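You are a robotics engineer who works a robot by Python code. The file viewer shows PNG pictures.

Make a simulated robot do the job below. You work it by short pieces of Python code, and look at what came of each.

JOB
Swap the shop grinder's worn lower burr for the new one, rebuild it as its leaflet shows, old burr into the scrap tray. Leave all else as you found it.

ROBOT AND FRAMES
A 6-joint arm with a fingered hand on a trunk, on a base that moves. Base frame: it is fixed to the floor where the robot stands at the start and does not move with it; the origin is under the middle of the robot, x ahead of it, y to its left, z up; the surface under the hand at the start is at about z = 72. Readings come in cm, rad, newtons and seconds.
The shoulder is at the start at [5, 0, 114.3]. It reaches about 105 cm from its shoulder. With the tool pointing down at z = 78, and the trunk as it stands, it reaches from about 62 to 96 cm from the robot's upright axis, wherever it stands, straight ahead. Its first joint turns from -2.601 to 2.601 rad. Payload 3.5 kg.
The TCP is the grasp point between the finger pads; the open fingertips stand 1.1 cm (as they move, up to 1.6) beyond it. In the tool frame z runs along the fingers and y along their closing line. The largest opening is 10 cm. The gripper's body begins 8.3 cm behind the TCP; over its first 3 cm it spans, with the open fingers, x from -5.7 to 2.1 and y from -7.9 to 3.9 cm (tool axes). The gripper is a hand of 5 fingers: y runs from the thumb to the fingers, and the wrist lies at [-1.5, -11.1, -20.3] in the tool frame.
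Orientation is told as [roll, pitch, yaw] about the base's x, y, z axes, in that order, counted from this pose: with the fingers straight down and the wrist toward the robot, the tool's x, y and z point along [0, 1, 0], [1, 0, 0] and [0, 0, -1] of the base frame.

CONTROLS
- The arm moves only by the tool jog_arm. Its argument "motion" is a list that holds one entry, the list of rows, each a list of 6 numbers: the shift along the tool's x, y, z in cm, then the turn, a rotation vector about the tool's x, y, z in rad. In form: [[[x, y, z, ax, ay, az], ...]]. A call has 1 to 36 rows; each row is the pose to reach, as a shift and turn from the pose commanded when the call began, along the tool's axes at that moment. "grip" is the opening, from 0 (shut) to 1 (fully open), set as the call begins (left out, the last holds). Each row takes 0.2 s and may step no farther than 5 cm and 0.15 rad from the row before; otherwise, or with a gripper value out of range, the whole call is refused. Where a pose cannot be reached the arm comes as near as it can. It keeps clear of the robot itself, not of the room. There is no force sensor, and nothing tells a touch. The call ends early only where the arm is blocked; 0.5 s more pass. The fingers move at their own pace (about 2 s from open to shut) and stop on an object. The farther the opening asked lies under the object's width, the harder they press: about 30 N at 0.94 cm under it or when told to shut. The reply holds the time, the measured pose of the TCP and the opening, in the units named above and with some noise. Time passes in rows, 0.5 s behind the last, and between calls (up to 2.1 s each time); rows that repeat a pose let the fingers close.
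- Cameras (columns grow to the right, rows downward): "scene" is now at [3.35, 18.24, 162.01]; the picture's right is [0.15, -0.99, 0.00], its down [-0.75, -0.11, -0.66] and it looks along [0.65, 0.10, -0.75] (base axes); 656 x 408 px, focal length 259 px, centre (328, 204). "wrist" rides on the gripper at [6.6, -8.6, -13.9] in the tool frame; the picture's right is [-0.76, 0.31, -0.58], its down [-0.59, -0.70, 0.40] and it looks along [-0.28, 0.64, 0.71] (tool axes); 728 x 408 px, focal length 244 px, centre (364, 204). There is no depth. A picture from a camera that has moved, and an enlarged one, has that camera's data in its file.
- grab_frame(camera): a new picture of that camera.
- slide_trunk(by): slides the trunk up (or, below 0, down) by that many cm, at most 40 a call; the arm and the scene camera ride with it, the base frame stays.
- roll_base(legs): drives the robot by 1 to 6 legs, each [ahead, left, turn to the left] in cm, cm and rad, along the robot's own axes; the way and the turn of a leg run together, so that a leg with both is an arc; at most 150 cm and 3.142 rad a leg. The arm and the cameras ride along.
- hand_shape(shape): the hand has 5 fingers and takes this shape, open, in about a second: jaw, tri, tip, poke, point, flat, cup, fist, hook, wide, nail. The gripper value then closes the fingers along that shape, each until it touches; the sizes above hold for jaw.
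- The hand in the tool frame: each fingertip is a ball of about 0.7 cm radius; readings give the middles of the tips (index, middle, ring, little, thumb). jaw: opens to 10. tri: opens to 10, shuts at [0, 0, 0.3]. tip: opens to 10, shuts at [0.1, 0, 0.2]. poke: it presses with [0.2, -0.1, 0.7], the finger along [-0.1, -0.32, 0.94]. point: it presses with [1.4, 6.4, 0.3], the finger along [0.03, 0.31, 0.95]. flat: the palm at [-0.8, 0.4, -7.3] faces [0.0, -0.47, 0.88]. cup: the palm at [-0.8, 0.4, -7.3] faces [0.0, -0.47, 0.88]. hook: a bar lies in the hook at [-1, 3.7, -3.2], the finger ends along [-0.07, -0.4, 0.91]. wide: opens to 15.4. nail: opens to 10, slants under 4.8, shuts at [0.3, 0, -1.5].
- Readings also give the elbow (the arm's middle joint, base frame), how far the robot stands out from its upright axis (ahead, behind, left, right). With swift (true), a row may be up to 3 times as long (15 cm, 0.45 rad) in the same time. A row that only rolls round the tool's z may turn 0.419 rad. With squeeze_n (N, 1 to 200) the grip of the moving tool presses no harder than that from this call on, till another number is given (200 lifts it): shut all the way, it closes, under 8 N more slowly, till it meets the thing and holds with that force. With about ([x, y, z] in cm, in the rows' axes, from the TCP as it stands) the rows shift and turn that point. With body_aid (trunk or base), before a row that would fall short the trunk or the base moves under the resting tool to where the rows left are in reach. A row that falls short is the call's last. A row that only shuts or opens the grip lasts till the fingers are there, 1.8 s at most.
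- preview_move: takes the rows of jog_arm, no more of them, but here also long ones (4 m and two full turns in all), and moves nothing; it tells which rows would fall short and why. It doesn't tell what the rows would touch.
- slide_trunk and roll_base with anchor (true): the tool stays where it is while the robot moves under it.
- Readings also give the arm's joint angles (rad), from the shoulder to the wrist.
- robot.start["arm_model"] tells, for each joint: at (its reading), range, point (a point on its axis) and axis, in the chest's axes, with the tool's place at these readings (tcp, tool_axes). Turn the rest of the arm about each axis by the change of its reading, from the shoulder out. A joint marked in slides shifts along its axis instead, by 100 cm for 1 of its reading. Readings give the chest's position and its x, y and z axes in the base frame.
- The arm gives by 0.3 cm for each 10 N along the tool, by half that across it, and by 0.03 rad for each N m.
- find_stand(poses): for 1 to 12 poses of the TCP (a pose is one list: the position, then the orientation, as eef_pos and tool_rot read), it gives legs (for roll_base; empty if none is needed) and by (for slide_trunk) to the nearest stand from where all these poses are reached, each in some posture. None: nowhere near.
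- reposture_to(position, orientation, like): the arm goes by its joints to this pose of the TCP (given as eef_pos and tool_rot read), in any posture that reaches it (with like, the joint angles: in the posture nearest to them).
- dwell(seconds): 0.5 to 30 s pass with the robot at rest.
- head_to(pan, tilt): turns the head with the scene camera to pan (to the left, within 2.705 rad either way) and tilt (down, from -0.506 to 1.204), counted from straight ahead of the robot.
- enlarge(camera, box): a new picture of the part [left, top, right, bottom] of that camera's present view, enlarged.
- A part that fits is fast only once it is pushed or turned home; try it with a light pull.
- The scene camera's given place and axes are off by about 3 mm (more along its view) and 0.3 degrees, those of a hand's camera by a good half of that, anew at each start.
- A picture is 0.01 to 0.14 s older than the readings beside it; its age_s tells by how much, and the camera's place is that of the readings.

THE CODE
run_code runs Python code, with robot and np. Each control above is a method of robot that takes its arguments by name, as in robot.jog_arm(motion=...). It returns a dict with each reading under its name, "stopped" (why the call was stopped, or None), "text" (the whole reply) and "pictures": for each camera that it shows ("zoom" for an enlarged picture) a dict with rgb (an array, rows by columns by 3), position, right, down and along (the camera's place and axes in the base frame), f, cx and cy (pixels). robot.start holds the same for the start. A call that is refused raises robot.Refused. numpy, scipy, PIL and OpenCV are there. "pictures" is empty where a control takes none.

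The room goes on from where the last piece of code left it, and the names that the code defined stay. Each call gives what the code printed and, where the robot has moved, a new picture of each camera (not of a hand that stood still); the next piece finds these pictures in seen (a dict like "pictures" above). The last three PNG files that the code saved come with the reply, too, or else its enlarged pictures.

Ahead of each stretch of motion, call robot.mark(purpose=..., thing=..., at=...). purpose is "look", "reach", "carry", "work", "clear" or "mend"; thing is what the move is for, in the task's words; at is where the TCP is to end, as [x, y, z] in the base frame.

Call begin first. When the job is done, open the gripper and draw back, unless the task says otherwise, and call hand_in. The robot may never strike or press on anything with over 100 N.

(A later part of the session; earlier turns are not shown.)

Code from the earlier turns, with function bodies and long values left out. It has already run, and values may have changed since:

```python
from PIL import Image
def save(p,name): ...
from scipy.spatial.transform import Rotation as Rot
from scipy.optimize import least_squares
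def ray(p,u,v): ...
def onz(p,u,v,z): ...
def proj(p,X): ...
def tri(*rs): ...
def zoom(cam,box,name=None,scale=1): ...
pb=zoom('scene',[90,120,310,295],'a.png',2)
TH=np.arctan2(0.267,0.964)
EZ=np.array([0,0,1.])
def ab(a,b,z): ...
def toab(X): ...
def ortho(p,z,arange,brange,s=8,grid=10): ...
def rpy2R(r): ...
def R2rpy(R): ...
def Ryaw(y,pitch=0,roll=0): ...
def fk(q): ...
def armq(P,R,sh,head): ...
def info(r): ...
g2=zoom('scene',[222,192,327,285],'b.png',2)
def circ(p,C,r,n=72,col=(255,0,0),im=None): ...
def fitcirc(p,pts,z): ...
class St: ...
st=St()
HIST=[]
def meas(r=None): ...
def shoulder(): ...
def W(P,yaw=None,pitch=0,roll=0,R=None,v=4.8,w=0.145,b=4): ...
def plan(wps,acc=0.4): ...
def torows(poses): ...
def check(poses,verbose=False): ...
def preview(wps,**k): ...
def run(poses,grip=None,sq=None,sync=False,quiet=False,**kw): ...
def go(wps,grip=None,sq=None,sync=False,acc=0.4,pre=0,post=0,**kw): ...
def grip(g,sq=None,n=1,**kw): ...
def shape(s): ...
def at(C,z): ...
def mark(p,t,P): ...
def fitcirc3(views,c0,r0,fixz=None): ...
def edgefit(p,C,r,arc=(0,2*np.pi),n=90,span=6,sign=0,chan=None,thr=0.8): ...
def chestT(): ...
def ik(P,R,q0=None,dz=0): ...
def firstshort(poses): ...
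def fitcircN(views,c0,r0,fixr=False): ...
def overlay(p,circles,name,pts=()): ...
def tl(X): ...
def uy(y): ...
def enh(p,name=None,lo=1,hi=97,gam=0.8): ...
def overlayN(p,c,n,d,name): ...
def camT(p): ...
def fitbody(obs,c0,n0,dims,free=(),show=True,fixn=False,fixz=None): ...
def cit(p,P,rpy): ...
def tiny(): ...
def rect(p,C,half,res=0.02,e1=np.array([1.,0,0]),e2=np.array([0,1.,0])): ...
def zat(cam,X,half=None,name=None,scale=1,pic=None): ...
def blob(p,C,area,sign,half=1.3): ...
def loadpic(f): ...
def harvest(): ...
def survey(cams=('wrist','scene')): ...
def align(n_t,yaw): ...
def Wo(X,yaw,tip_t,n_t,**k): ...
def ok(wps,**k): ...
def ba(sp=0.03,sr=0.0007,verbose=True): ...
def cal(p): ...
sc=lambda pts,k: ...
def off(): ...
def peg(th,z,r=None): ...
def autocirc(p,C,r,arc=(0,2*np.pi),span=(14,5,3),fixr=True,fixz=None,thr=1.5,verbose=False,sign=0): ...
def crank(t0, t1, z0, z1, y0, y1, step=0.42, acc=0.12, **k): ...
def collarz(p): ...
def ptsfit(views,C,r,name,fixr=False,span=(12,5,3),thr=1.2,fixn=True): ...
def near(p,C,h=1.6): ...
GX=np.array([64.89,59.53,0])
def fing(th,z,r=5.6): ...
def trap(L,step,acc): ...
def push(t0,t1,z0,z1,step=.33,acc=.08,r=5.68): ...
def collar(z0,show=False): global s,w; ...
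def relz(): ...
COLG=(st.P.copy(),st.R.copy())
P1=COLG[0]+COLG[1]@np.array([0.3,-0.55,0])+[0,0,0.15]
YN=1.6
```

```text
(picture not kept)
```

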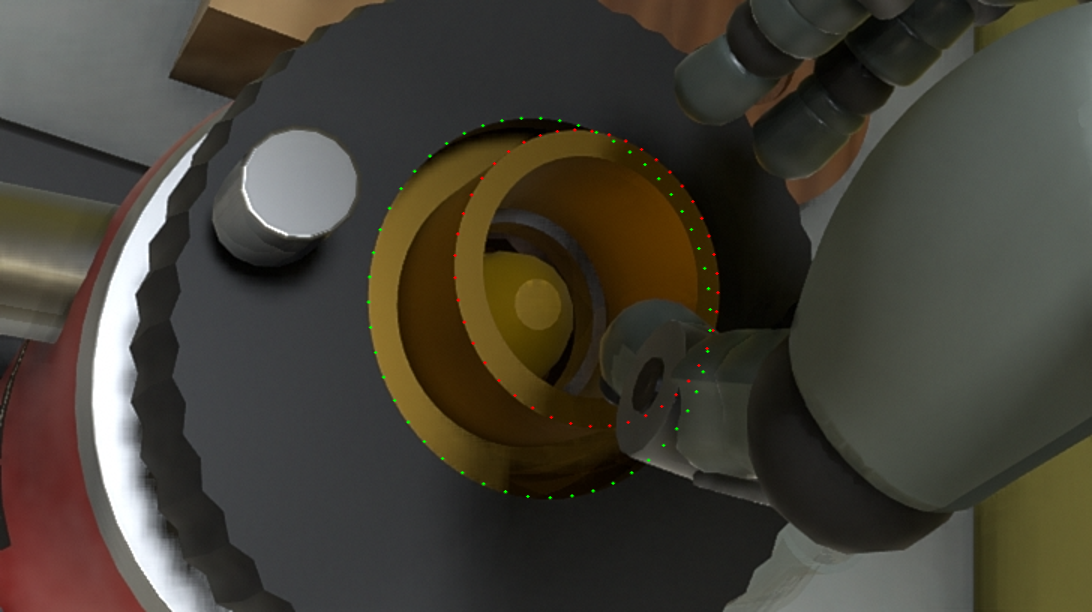

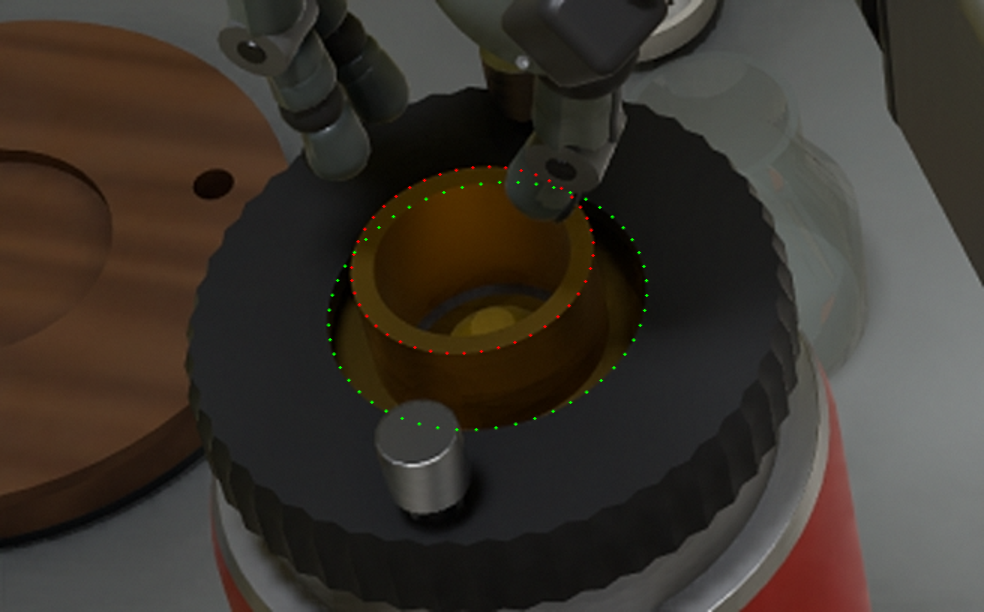

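```python
NK=np.array([64.83,59.58,98.9]);OFF=off()*.8
go(W(NK-OFF,YN,v=0.8),grip=0.72,acc=.06)
grip(0,sq=200,n=2);print(st.last['fingertips'])
NECKG=(st.P.copy(),st.R.copy(),meas())
mark('carry','upper carrier with collar',ab(66,-56,77))
go(W(st.P+[0,0,2.5],v=.6));print(st.last['fingertips'])
w=cal(zat('wrist',at(GX,98.2),half=120,scale=1.3,name='a.png'))
s=cal(zat('scene',at(GX,98),half=26,scale=1.3,name='b.png'))
```

```text
t 120.5 n 9 stop None pos [64.82 59.57 98.86] rpy [0.003, -0.002, 1.602] gap 7.19 err [-0.018  0.022  0.048] [0.002 0.003 0.002]
t 122.7 n 2 stop None pos [64.78 59.54 98.87] rpy [0.001, -0.002, 1.604] gap 3.97 err [-0.058 -0.008  0.058] [0.002 0.001 0.004]
[[0.92, 2.89, 0.38], [-0.97, 2.89, 0.39], [-2.27, -1.85, -4.83], [-3.13, -1.85, -5.76], [-0.06, -3.12, 0.3]]
t 124.7 n 5 stop None pos [ 64.67  59.46 101.26] rpy [0.001, -0.001, 1.601] gap 3.74 err [-0.168 -0.088 -0.052] [0.001 0.001 0.001]
[[1.01, 2.83, 0.38], [-1.05, 2.79, 0.35], [-2.19, -1.89, -5.49], [-3.18, -1.71, -6.3], [0.07, -3.17, 0.29]]
at 125 s; pictures: scene, wrist, a.png, b.png
```

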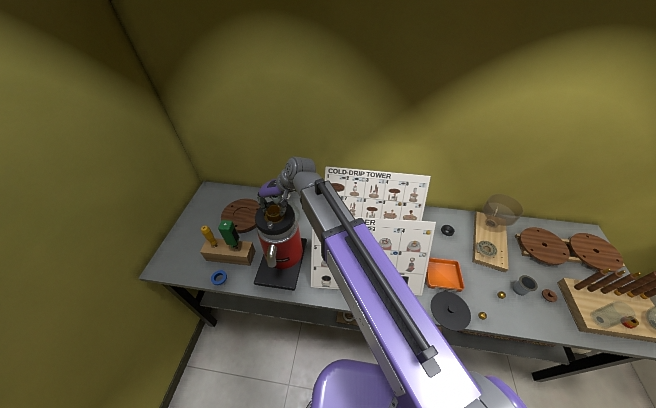

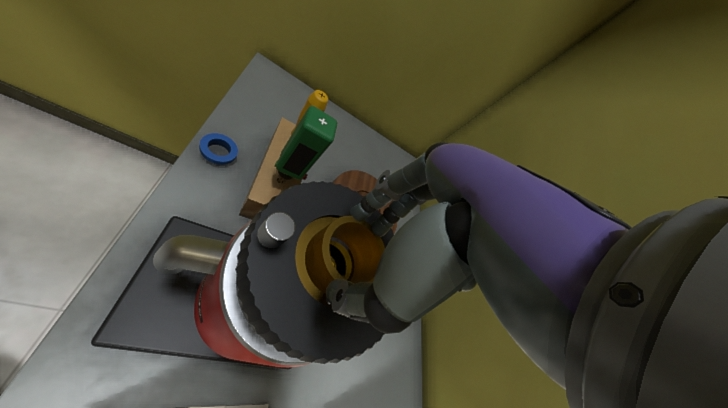

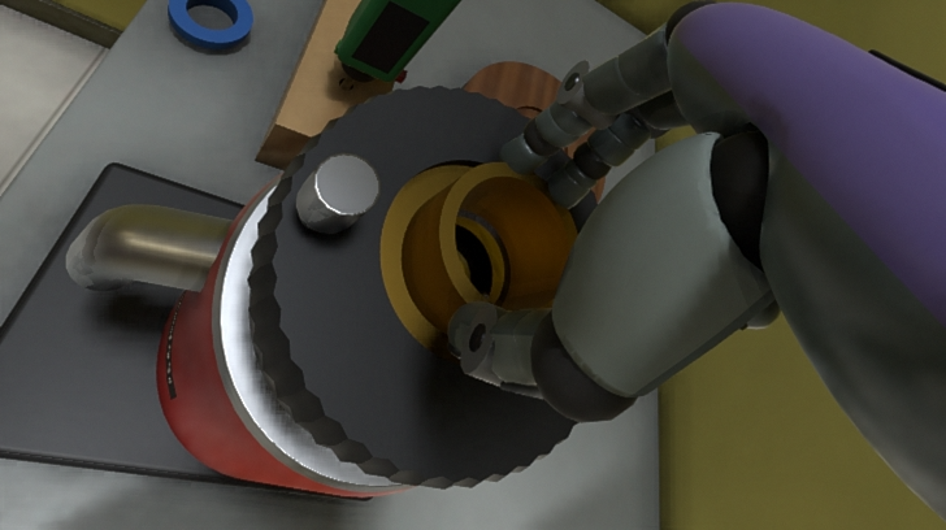

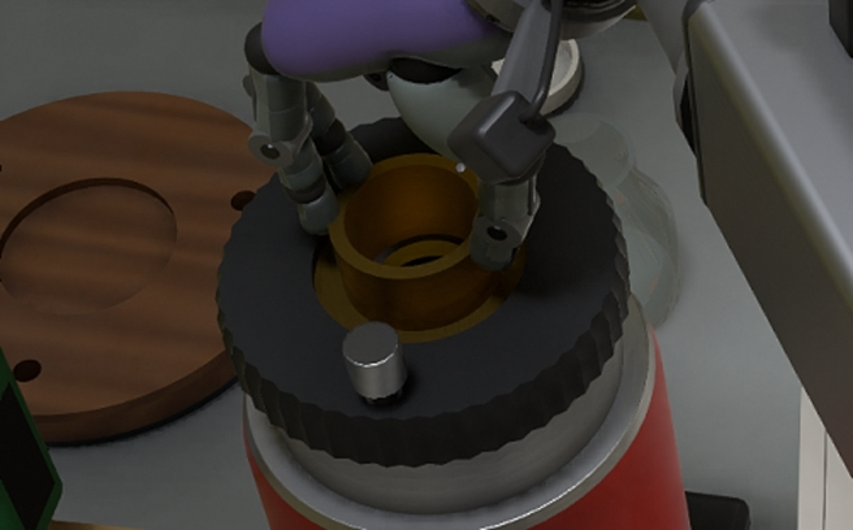

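```python
cn,_=ptsfit([(w,near(w,GX,1.4)),(s,near(s,GX,1.4))],st.P+[0,0,.3],2.7,'neck',fixr=True,span=(10,5,3));print(cn-meas()[0])
PC=ab(66,-57,0);YPC=-0.1
wps=[W(st.P+[0,0,5],v=2.5,b=3),W(ab(83,25,107),1.35,b=10),W(ab(86,-10,106.5),0.7,b=15),W(ab(74,-48,101),0.05,b=14),W(at(PC,90),YPC,b=6),W(at(PC,81),YPC,b=1),W(at(PC,78.3),YPC,v=1.3)]
if abs(cn[2]-meas()[0][2]-.3)<.3 and ok(wps,acc=.25):
    go(wps,acc=.25);print(st.last['fingertips'])
    survey()
    w=cal(zat('wrist',st.P-[0,0,3],half=130,scale=1.3,name='a.png'))
    sg=cal(zat('scene',at(GX,94),half=20,scale=1.8,name='b.png'))
```

```text
neck [ 64.776  59.64  101.735] r 2.700  [14, 33] res 0.019
[0.106 0.18  0.475]
t 132.2 n 31 stop None pos [ 78.51 -37.27  77.99] rpy [0.005, 0.003, -0.105] gap 0.0 err [-0.31   0.045 -0.31 ] [ 0.005  0.002 -0.005]
[[0.92, 0.61, 0.21], [-1.07, -0.78, -0.25], [-2.28, -1.92, -4.92], [-3.22, -1.69, -5.71], [-0.06, 1.24, -0.37]]
at 132 s; pictures: scene, wrist, t.png, a.png, b.png
```

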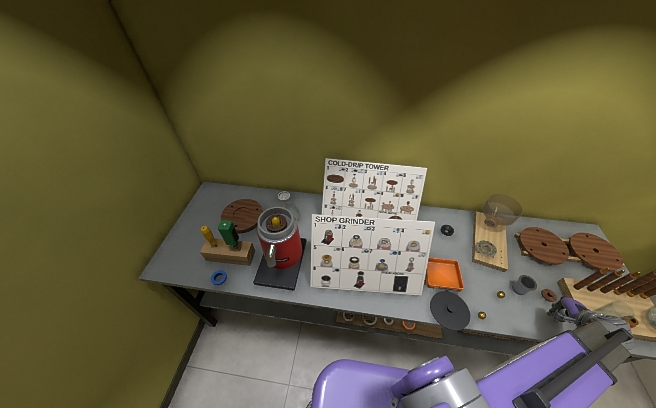

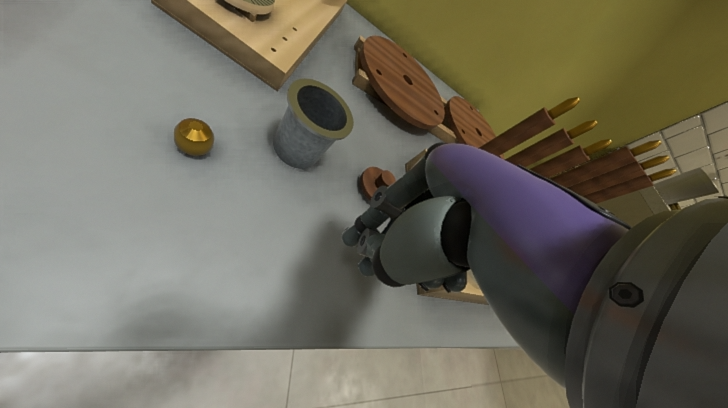

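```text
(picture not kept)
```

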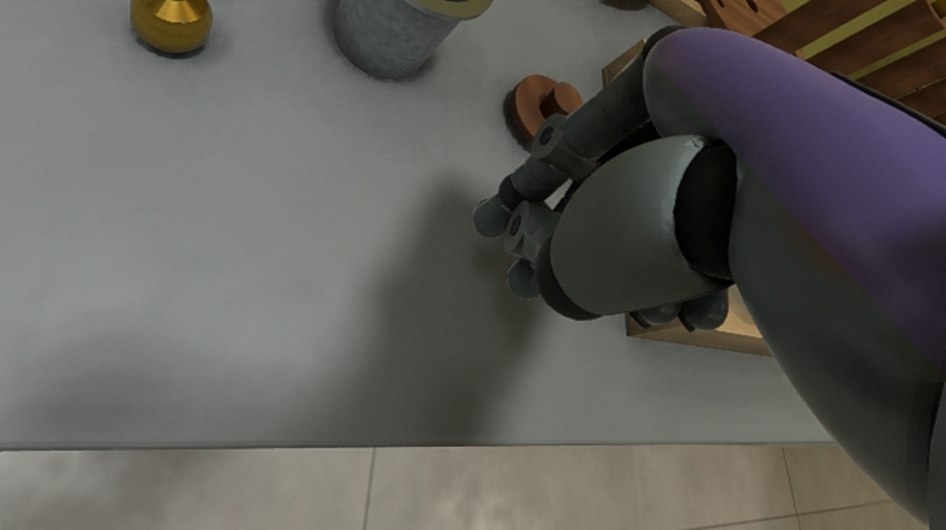

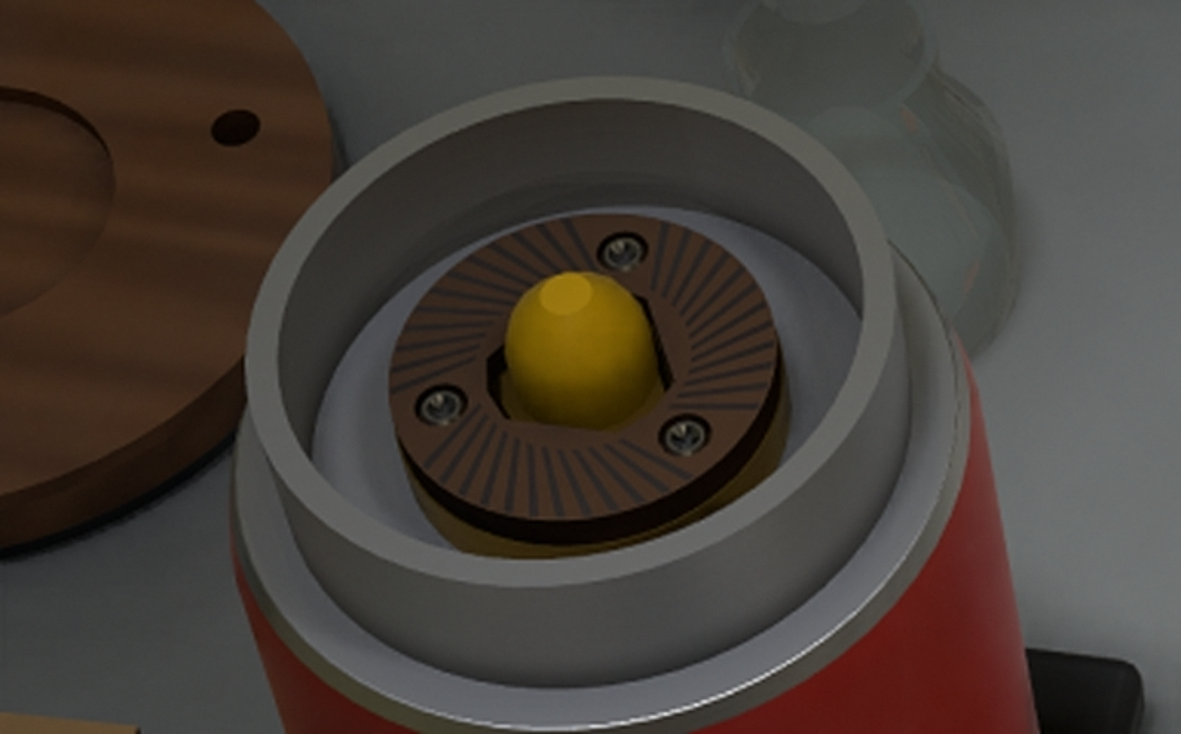

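```python
sA=cal(zoom('scene',[290,145,470,260],'a.png',2))
print(HIST[-1][-1])
old=cal(loadpic('pics/089_scene.json'))
im=Image.fromarray(np.hstack([seen['scene']['rgb'][140:310,290:470],np.array(Image.open('pics/066_scene.png').convert('RGB'))[140:310,290:470]])).resize((1260,595),Image.BICUBIC);im.save('b.png')
```

```text
132.2
at 132 s; pictures: a.png, b.png
```

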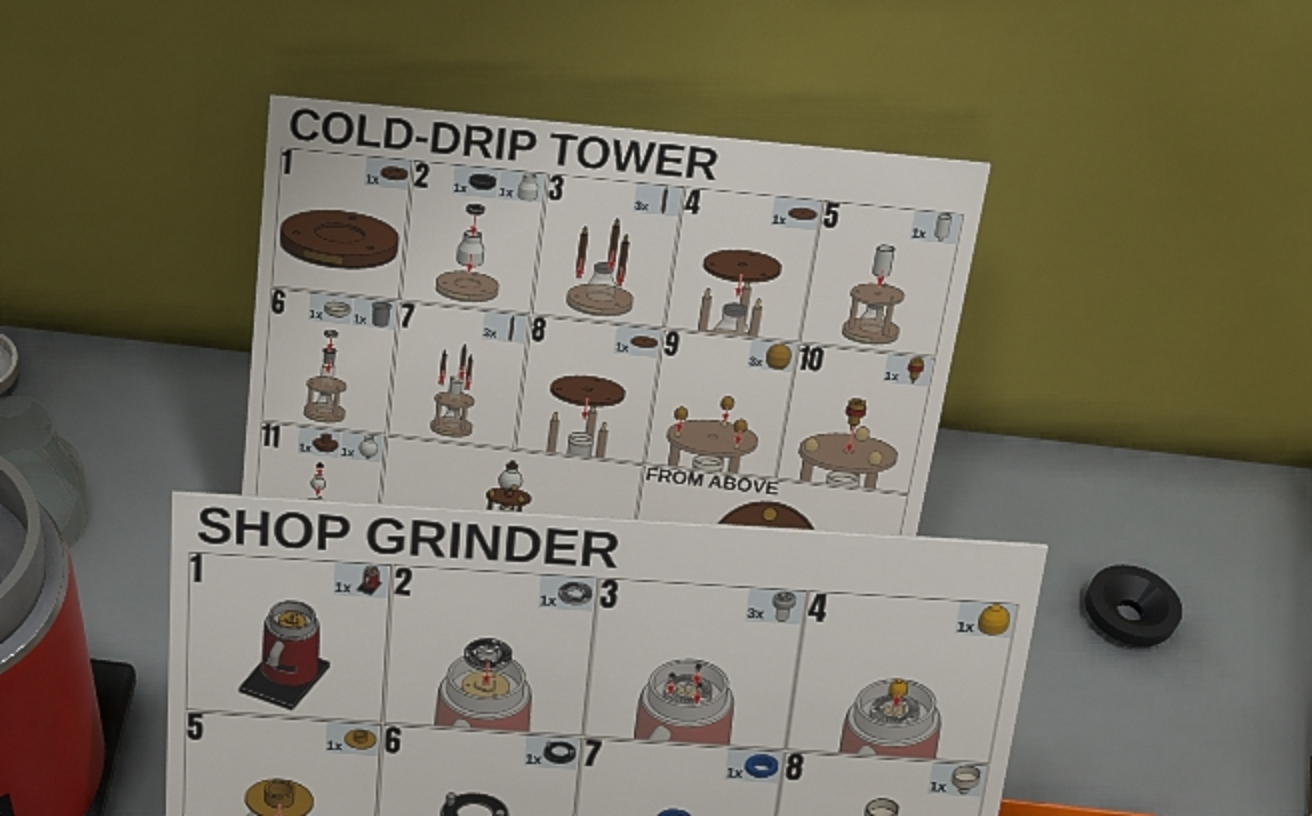

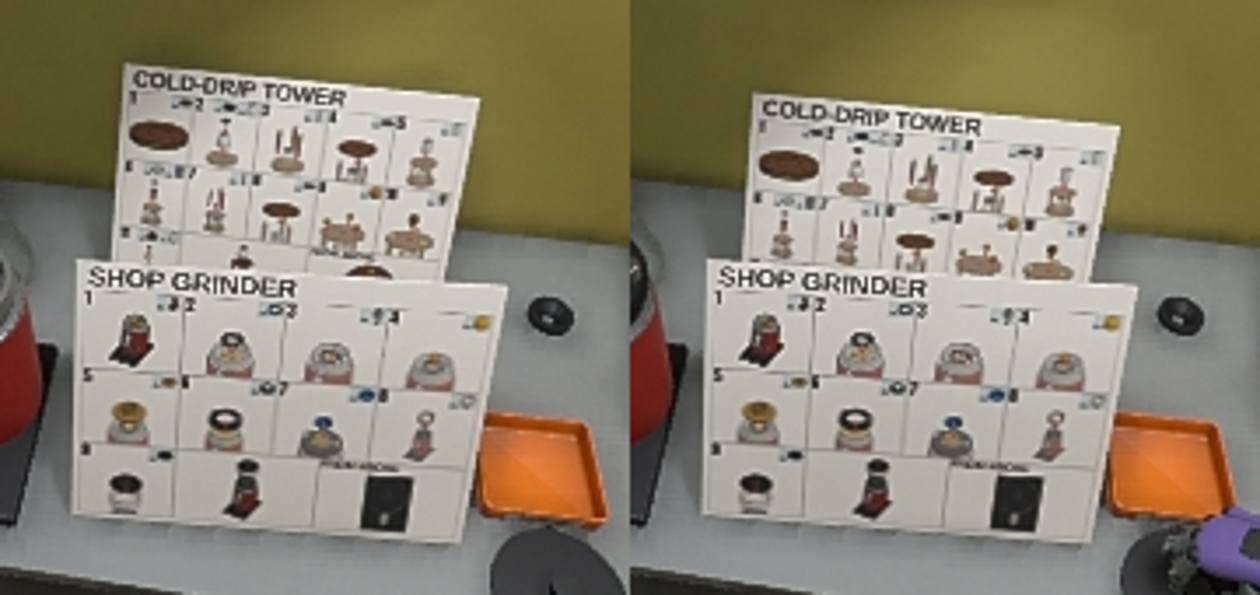

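```python
print('rear leaflet top now',toab(onz(sA,271,95,98.4)),toab(onz(sA,990,162,98.4)))
so=cal(loadpic('pics/066_scene.json'));print('before',toab(onz(so,325.3,167,98.4)),toab(onz(so,430,176.3,98.4)))
print('front leaflet top now',toab(onz(sA,172,491,98.4)),toab(onz(sA,1048,544,98.4)))
mark('look','dropped carrier and collar',ab(97,-20,105))
wps=[W(at(PC,92),YPC,b=8),W(ab(80,-42,104),0.45,b=12),W(ab(97,-20,105),1.05)]
if ok(wps):
    go(wps,grip=0.75)
    w=cal(zoom('wrist',[20,60,380,300],'a.png',1.8))
```

```text
rear leaflet top now [112.042  27.451  98.4  ] [112.305 -14.71   98.4  ]
before [106.488  26.802  98.4  ] [107.26  -15.314  98.4  ]
front leaflet top now [81.018 27.413 98.4  ] [ 84.179 -14.746  98.4  ]
t 136.7 n 16 stop None pos [ 98.71   6.47 104.84] rpy [0.009, -0.002, 1.049] gap 7.48 err [-0.109 -0.147 -0.16 ] [ 0.006  0.007 -0.001]
at 137 s; pictures: scene, wrist, a.png
```

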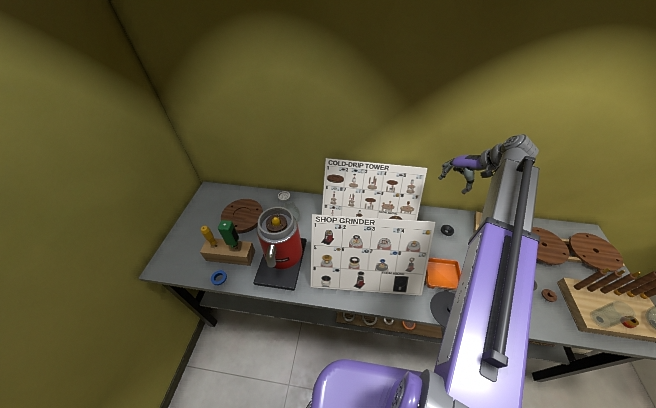

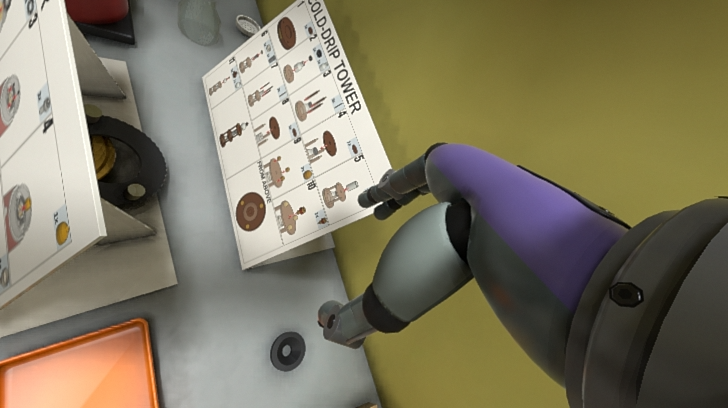

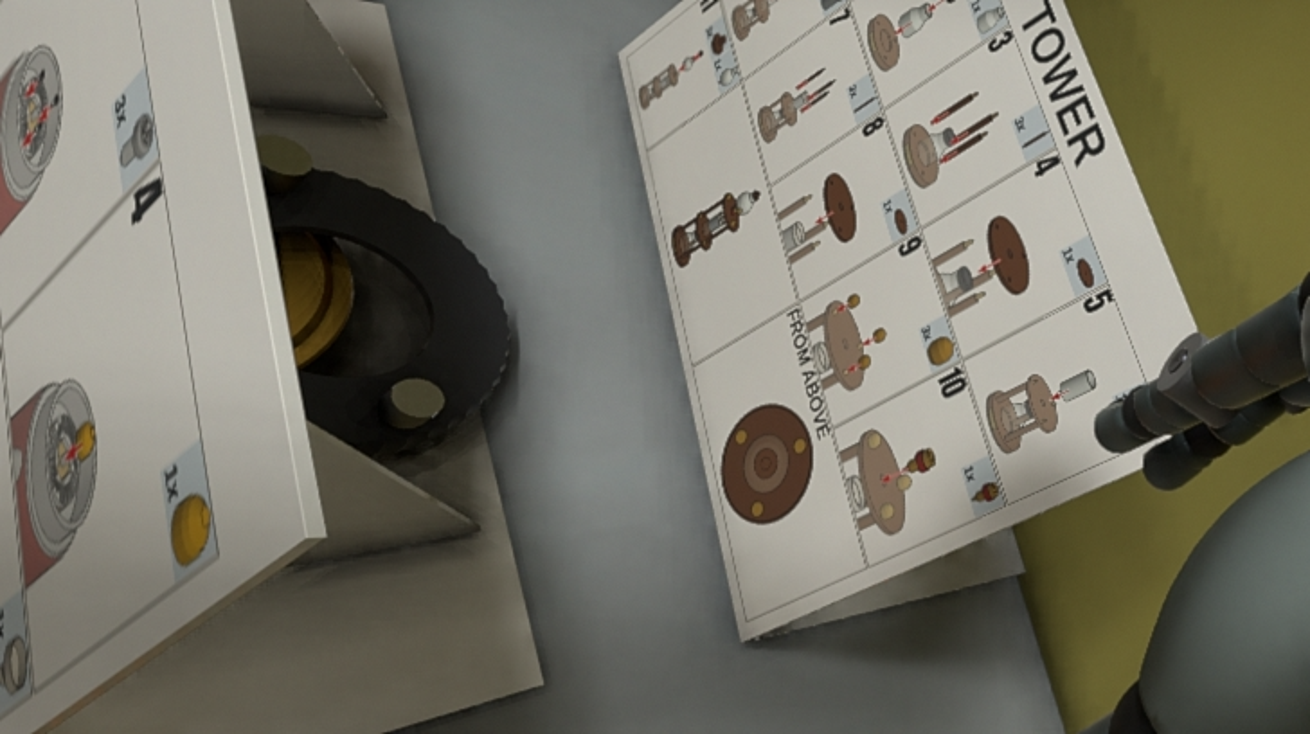

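```python
ba(verbose=False);w=cal(w);wL1=w
for nm,uv,z in [('foot rear R',(543,685),72.6),('foot rear L',(386,4),72.6),('strutR foot',(480,528),72.6),('strutL foot',(387,117),72.6),('rear leaflet BR',(745,640),72.3),('rear leaflet BL',(618,55),72.3),('top R',(325,537),98.4),('rear foot R',(1024,574),72.5)]:
    print(nm,toab(onz(w,*uv,z)))
for z in (77,78,79,80): print(z,'pegs',toab(onz(w,415,400,z)),toab(onz(w,285,158,z)),np.linalg.norm(onz(w,415,400,z)-onz(w,285,158,z)))
cpts=[(330,168),(420,208),(480,268),(508,325),(495,385),(455,425)]
hp=[(300,228),(360,245),(415,285),(432,330),(405,365),(350,376)]
c,n,_=fitbody([(w,'o',cpts),(w,'i',hp)],ab(84,4,75),(0,0),dict(o=(0,6.85),i=(0,3.6)));print(toab(c),toab(n))
enh(zoom('wrist',[70,100,190,230],None,2),'a.png',hi=70,gam=.7);
```

```text
foot rear R [ 88.04  -14.312  72.6  ]
foot rear L [84.965 27.792 72.6  ]
strutR foot [86.416 -5.939 72.6  ]
strutL foot [84.515 19.203 72.6  ]
rear leaflet BR [ 97.176 -14.465  72.3  ]
rear leaflet BL [96.759 27.921 72.3  ]
top R [ 83.968 -14.506  98.4  ]
rear foot R [116.009 -14.639  72.5  ]
77 pegs [84.678 -0.893 77.   ] [81.033 12.024 77.   ] 13.421627713717326
78 pegs [84.717 -1.389 78.   ] [81.158 11.221 78.   ] 13.102329565570269
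79 pegs [84.755 -1.886 79.   ] [81.283 10.417 79.   ] 12.783031417423219
80 pegs [84.793 -2.382 80.   ] [81.408  9.613 80.   ] 12.463733269276167
c [78.155 25.737 77.377] n [ 0.42  -0.011  0.908] {'o': [0.0, 6.85], 'i': [0.0, 3.6]} res 0.07 0.143
[82.189  3.942 77.377] [ 0.401 -0.123  0.908]
at 137 s; pictures: a.png
```

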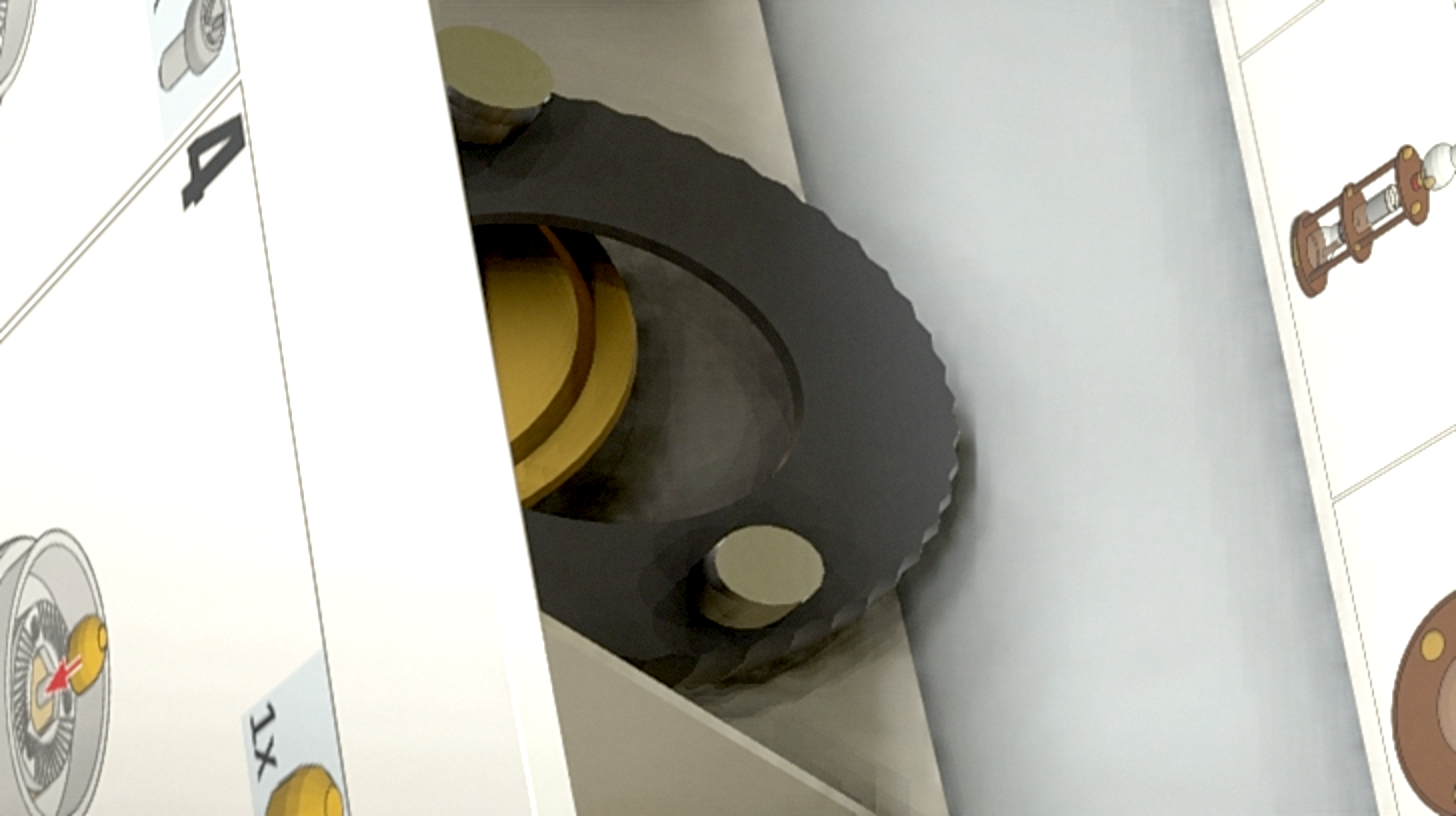

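```python
LF_TL=np.array([81.02,27.41]);LF_TR=np.array([84.1,-14.65]);LF_C=(LF_TL+LF_TR)/2
LF_PH=np.arctan2(LF_TR[0]-LF_TL[0],LF_TL[1]-LF_TR[1]);print(LF_C,LF_PH)
def lfcorners(c,ph,u0=13.2):
    e=np.array([np.cos(ph),np.sin(ph)]);f=np.array([-e[1],e[0]])
    return np.array([c+e*(u-u0)+f*v for u,v in [(0,21.1),(19,21.1),(19,-21.1),(0,-21.1)]])
c0=LF_C-1.5*np.array([np.cos(LF_PH),np.sin(LF_PH)])
print(lfcorners(c0,LF_PH))
SW=[(c0,LF_PH),(np.array([78.3,8.2]),0.26),(np.array([76,9.8]),0.56),(np.array([74.2,9.2]),0.87),(np.array([73.3,5.0]),1.22),(np.array([73.5,-2.2]),1.571)]
for c_,ph in SW:
    K=lfcorners(c_,ph);print(round(ph,2),'amax %.1f bmax %.1f bmin %.1f amin %.1f'%(K[:,0].max(),K[:,1].max(),K[:,1].min(),K[:,0].min()))
def roll_to(a,b):
    x,y,h=st.last['robot x, y, heading'];d=ab(a,b,0)[:2]-[x,y]
    leg=[float(d@[np.cos(TH),np.sin(TH)]),float(d@[-np.sin(TH),np.cos(TH)]),0.]
    r=robot.roll_base(legs=[leg]);st.last=r;st.P,st.R=meas(r);info(r);return r
mark('mend','grinder leaflet',ab(81,6,96))
roll_to(12,10);
```

```text
[82.56  6.38] 0.0730982454091867
[[ 66.358  26.35 ]
 [ 85.308  27.738]
 [ 88.39  -14.35 ]
 [ 69.44  -15.737]]
0.07 amax 88.4 bmax 27.7 bmin -15.7 amin 66.4
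0.26 amax 89.3 bmax 30.1 bmin -15.6 amin 60.1
0.56 amax 92.1 bmax 30.8 bmin -15.1 amin 53.6
0.87 amax 94.1 bmax 27.2 bmin -14.5 amin 49.6
1.22 amax 95.1 bmax 17.7 bmin -14.6 amin 48.9
1.57 amax 94.6 bmax 3.6 bmin -15.4 amin 52.4
t 138.5 stopped None pos [84.3, 17.84, 104.88] ab [ 86.003  -5.309 104.88 ] rot [0.006, -0.001, 1.047] gap 7.48 
 q [0.37, 1.639, 0.0, 0.19, 0.595, -1.381, -1.183] chest [8.82, 12.96, 120.64] robot [8.61, 12.79, 0.267]
at 139 s; pictures: scene, wrist
```

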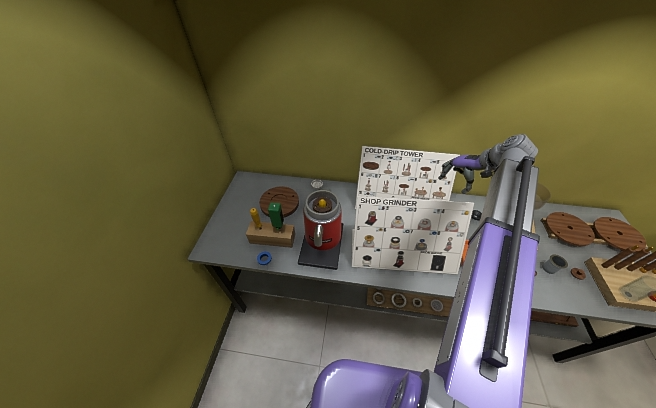

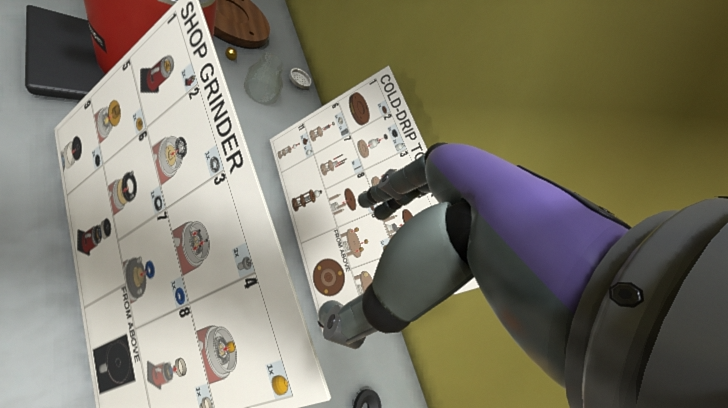

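```python
def Rx(a): return Rot.from_rotvec([a,0,0]).as_matrix()
def Ry(a): return Rot.from_rotvec([0,a,0]).as_matrix()
def RL(ph): return Ryaw(TH+ph)@Rx(0.52)@Ry(-0.17)
wps=[W(ab(93,6,104),R=RL(LF_PH))]
if ok(wps):
    go(wps,sync=False);shape('jaw')
    survey()
    w=cal(zat('wrist',ab(80,5,75),half=75,scale=1.8));enh(w,'a.png',hi=85,gam=.7)
    s=cal(zat('scene',ab(78,6,90),half=50,scale=1.6,name='b.png'))
```

```text
t 140.7 n 9 stop None pos [ 88.16  30.75 103.94] rpy [-0.175, 0.519, 0.34] gap 7.48 err [ 0.136  0.144 -0.06 ] [-0.004 -0.002 -0.001]
t 141.6 jaw 9.97 [[0.63, 5.47, -0.09], [-1.08, 5.6, 0.46], [-2.79, 5.08, 0.23], [-4.35, 4.45, -1.59], [-0.08, -5.85, 0.3]] [88.17, 30.73, 103.94]
at 142 s; pictures: scene, wrist, t.png, a.png, b.png
```

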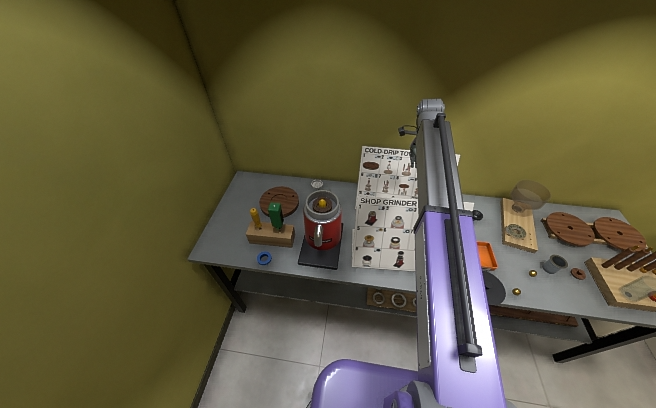

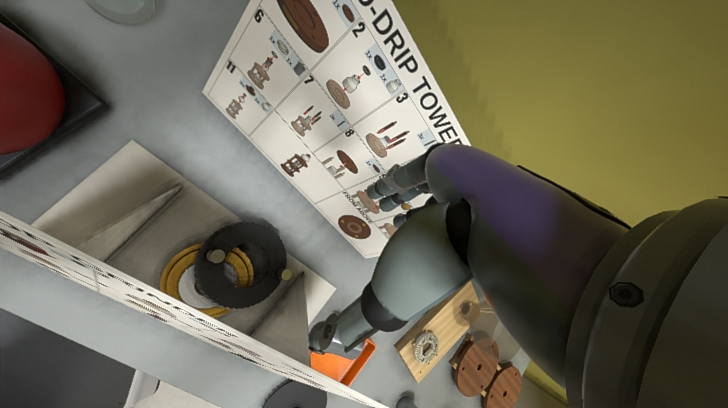

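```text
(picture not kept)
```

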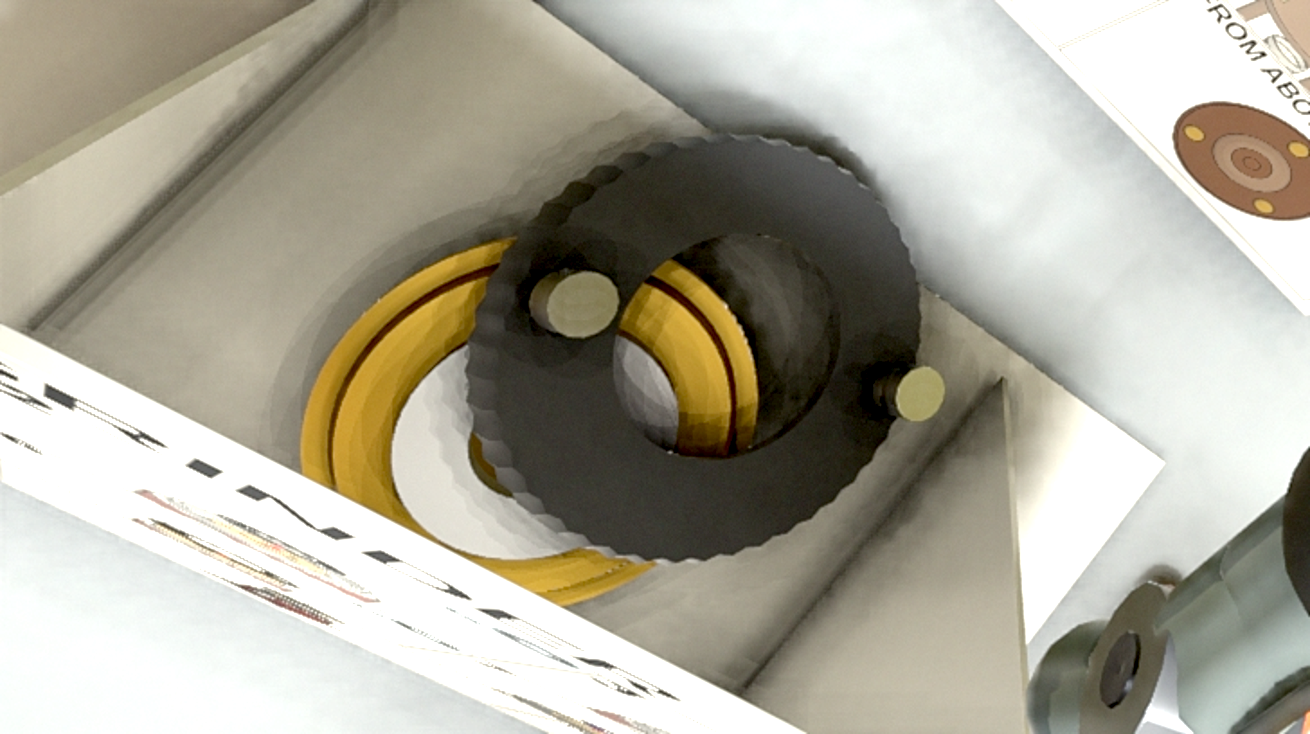

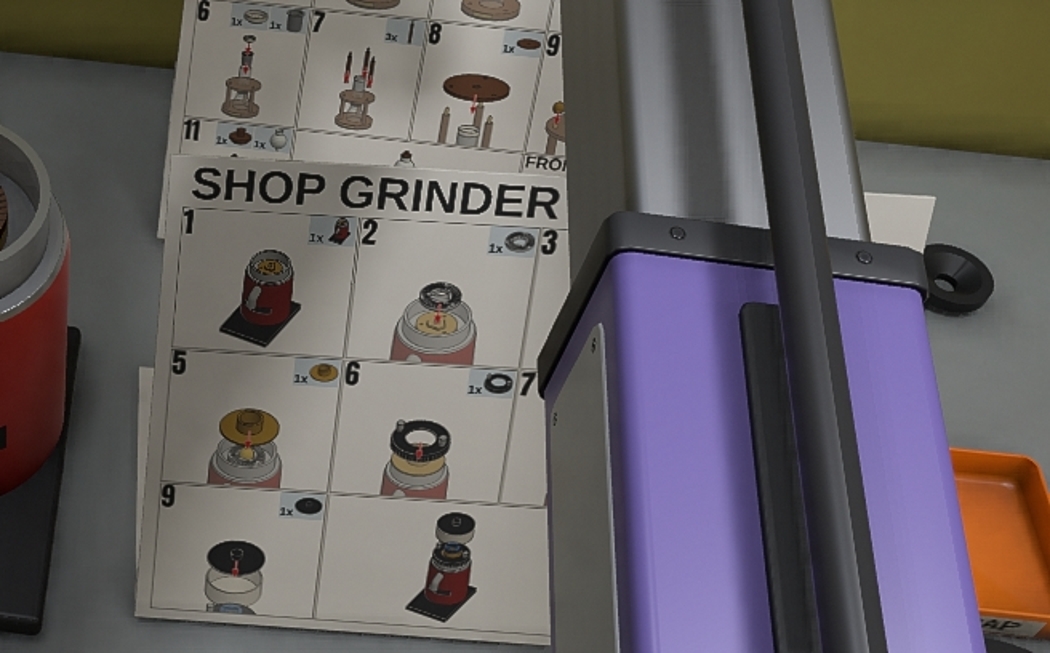

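```python
ba(verbose=False);wL2=cal(w);wL1=cal(wL1)
oc=[(wL1,'o',cpts),(wL1,'i',hp),(wL2,'o',[(740,134),(830,160),(895,230),(920,310),(860,460),(780,535),(690,563),(600,550)]),(wL2,'i',[(612,370),(640,285),(700,243),(765,234),(825,275),(838,335),(800,415),(740,452),(670,455)])]
cC,nC,_=fitbody(oc,ab(82,4,77),(0.4,0),dict(o=(0,6.85),i=(0,3.6)));print(toab(cC),toab(nC))
ok_=[(wL2,'p',[(301,450),(320,370),(380,300),(450,256),(510,238),(700,280),(745,335),(759,400),(600,595),(650,567)]),(wL1,'p',[(345,262),(354,290),(340,330),(305,363)]),
     (wL2,'s',[(334,460),(350,385),(410,320),(490,277),(655,290),(710,340),(729,400)]),(wL1,'s',[(315,250),(325,285),(312,320)]),
     (wL2,'b',[(391,460),(405,400),(460,350),(630,340),(670,385),(679,430),(420,520),(480,555),(560,555)])]
cK,nK,KD=fitbody(ok_,ab(77,7,76),(0,0),dict(p=(0,6.0),s=(-0.4,5.3),b=(-1,3.9)),free=[('p',1),('s',1),('b',1),('b',0)],fixn=True);print(toab(cK),toab(nK))
s=cal(s)
print('top edge',[toab(onz(wL2,*uv,98.4)) for uv in [(0,324),(400,530),(800,731)]],toab(onz(s,171,153,98.4)),toab(onz(s,936,197,98.4)),toab(tri(ray(s,171,153),ray(cal(sA),172,491))[0]),toab(tri(ray(s,936,197),ray(wL1,325,537))[0]))
print(st.last['text'])
```

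```text
c [78.136 25.845 76.731] n [ 0.404 -0.054  0.913] {'o': [0.0, 6.85], 'i': [0.0, 3.6]} res 0.072 0.223
[82.199  4.051 76.731] [ 0.375 -0.16   0.913]
c [72.308 26.299 75.384] n [-0. -0.  1.] {'p': [0.0, 6.18], 's': [-0.4, 5.28], 'b': [-1.3, 3.78]} res 0.03 0.081
[76.705  6.044 75.384] [-0. -0.  1.]
top edge [array([81.749, 16.349, 98.4  ]), array([82.116, 10.982, 98.4  ]), array([82.669,  3.902, 98.4  ])] [81.044 27.315 98.4  ] [ 84.098 -14.727  98.4  ] [80.842 27.314 98.604] [ 84.015 -14.649  98.504]
t: 141.6
eef_pos: [88.17, 30.73, 103.94]
tool_rot: [-0.175, 0.519, 0.341]
finger_gap: 9.97
shape: jaw
fingertips: [[0.63, 5.47, -0.09], [-1.08, 5.6, 0.46], [-2.79, 5.08, 0.23], [-4.35, 4.45, -1.59], [-0.08, -5.85, 0.3]]
joint angles: [0.024, 1.656, 0.0, 0.288, -0.124, -1.51, -0.192]
elbow: [78.21, 30.35, 126.17]
trunk travel left (down, up): [-70.1, 0.9]
robot x, y, heading: [8.63, 12.77, 0.267]
stands out: [89.6, 32.4, 31.0, 31.0]
chest position: [8.85, 12.89, 120.56]
chest axes: [[0.9638, 0.2668, -0.0012], [-0.2668, 0.9638, -0.0006], [0.001, 0.0009, 1.0]]
head pan, tilt: [0.152, 0.853]
at 142 s; pictures: none, as the robot has not moved
```

```python
eU=ab(np.cos(LF_PH),np.sin(LF_PH),0);slope=eU*0.5+EZ*0.866
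LP=ab(81.2,5.8,95.9);OFF=off()*.7
mark('mend','grinder leaflet',LP)
wps=[W(LP+6*slope-OFF,R=RL(LF_PH),b=2.5,v=2.5),W(LP-OFF,R=RL(LF_PH),v=1.6)]
if ok(wps):
    go(wps,grip=0.4,acc=.2)
    grip(0,sq=200,n=2);print(st.last['fingertips'])
    LFG=(st.P.copy(),st.R.copy())
    go(W(st.P+[0,0,1.6],v=.5));print(st.last['fingertips'])
    s=cal(zat('scene',ab(78,6,86),half=55,scale=1.6,name='b.png'))
```

```text
t 144.0 n 10 stop None pos [76.48 27.3  96.06] rpy [-0.175, 0.519, 0.341] gap 3.91 err [-0.124  0.123  0.118] [-0.004 -0.002  0.   ]
t 146.4 n 2 stop None pos [76.52 27.33 96.03] rpy [-0.17, 0.518, 0.343] gap 0.0 err [-0.084  0.153  0.088] [ 0.001 -0.002 -0.   ]
[[0.69, 0.46, 0.22], [-1.28, 0.48, 0.39], [-2.75, 0.62, 0.03], [-4.22, 0.65, -1.17], [-0.14, -0.6, 0.17]]
t 147.9 n 5 stop None pos [76.46 27.32 97.56] rpy [-0.17, 0.516, 0.343] gap 0.0 err [-0.144  0.143  0.018] [ 0.001 -0.004 -0.   ]
[[0.54, 0.55, 0.24], [-1.02, 0.57, 0.51], [-2.8, 0.61, -0.03], [-4.21, 0.67, -1.11], [0.1, -0.56, 0.34]]
at 148 s; pictures: scene, wrist, b.png
```

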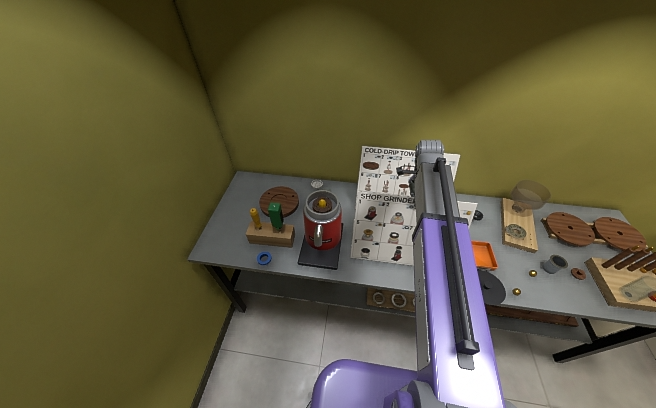

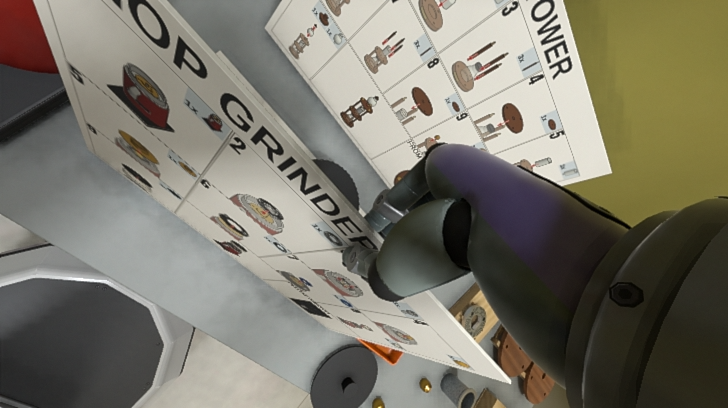

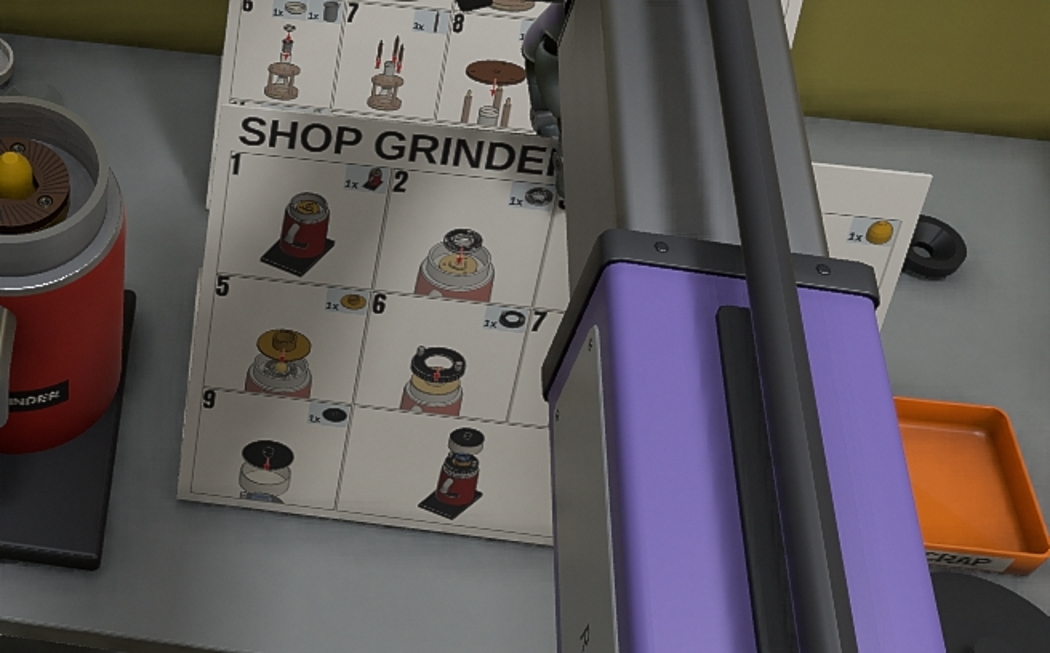

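```python
g2c=cal(g2);print('BL orig',toab(tri(ray(g2c,964,774),ray(cal(pb),1062,581))[0]),toab(onz(g2c,964,774,72.5)))
LFM=dict(BL=(0,21.05,0.3),BR=(0,-21.05,0.3),TL=(14.75,21.05,26.3),TR=(14.75,-21.05,26.3),FL=(19,21.05,.4),FR=(19,-21.05,.4))
def lfpose(obs,x0):
    def T(x): return ab(*x[:3]),Rot.from_euler('ZYX',[TH+x[3],x[4],x[5]]).as_matrix()
    def res(x):
        o,R=T(x);out=[]
        for p,k,uv in obs:
            O,d=ray(p,*uv);out.extend(np.cross(o+R@np.array(LFM[k])-O,d))
        return out
    s_=least_squares(res,x0);o,R=T(s_.x)
    print('origin',s_.x[:3],'yaw,pitch,roll',s_.x[3:],'res %.2f'%np.abs(s_.fun).max(),{k:np.round(toab(o+R@np.array(v)),1).tolist() for k,v in LFM.items()});return s_.x
wv=cal(seen['wrist'])
x=lfpose([(s,'BL',(177,498)),(s,'TL',(222,107)),(s,'TR',(933,175)),(wv,'TR',(510,381)),(wv,'BL',(95,153)),(wv,'FL',(220,51))],[67.9,5.3,72.2,.073,0,0])
```

```text
BL orig [65.446 26.137 73.472] [65.857 26.197 72.5  ]
origin [70.487  5.924 72.077] yaw,pitch,roll [ 0.017 -0.117 -0.003] res 0.26 {'BL': [70.1, 27.0, 72.3], 'BR': [70.8, -15.1, 72.4], 'TL': [81.7, 27.3, 99.9], 'TR': [82.4, -14.8, 100.0], 'FL': [89.0, 27.3, 74.6], 'FR': [89.7, -14.8, 74.8]}
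at 148 s; pictures: none, as the robot has not moved
```

```python
SW=[((80.2,6.2),0.08),((78.0,7.6),0.26),((75.5,8.0),0.56),((73.6,7.0),0.85),((72.8,3.0),1.22),((73.2,-4.4),1.571)]
for c_,ph in SW:
    K=lfcorners(np.array(c_),ph,10.6);print(round(ph,2),'amax %.1f bmax %.1f bmin %.1f amin %.1f'%(K[:,0].max(),K[:,1].max(),K[:,1].min(),K[:,0].min()))
ZL=98.6
def LW(i,**k): return W(ab(*SW[i][0],ZL)-OFF,R=RL(SW[i][1]+.056),v=1.5,w=.06,b=3,**k)
wps=[W(at(st.P,ZL-OFF[2]),v=.6,b=.5)]+[LW(i) for i in (1,2,3)]
full=wps+[LW(4),LW(5)]
if ok(full,acc=.08):
    go(wps,acc=.08);print(st.last['fingertips'])
    s=cal(zat('scene',ab(74,6,84),half=60,scale=1.6,name='b.png'))
```

```text
0.08 amax 90.3 bmax 27.9 bmin -15.7 amin 67.9
0.26 amax 91.5 bmax 30.2 bmin -15.5 amin 62.3
0.56 amax 93.8 bmax 30.3 bmin -15.5 amin 55.3
0.85 amax 95.0 bmax 27.2 bmin -14.9 amin 50.8
1.22 amax 95.5 bmax 18.1 bmin -14.2 amin 49.3
1.57 amax 94.3 bmax 4.0 bmin -15.0 amin 52.1
t 152.4 n 21 stop None pos [68.84 26.29 98.67] rpy [-0.167, 0.518, 1.175] gap 0.0 err [-0.119 -0.015  0.028] [ 0.003  0.002 -0.003]
[[0.74, 0.73, 0.19], [-1.07, 0.42, 0.51], [-2.7, 0.21, -0.19], [-4.18, 1.47, -1.2], [0.1, -0.56, 0.34]]
at 152 s; pictures: scene, wrist, b.png
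```

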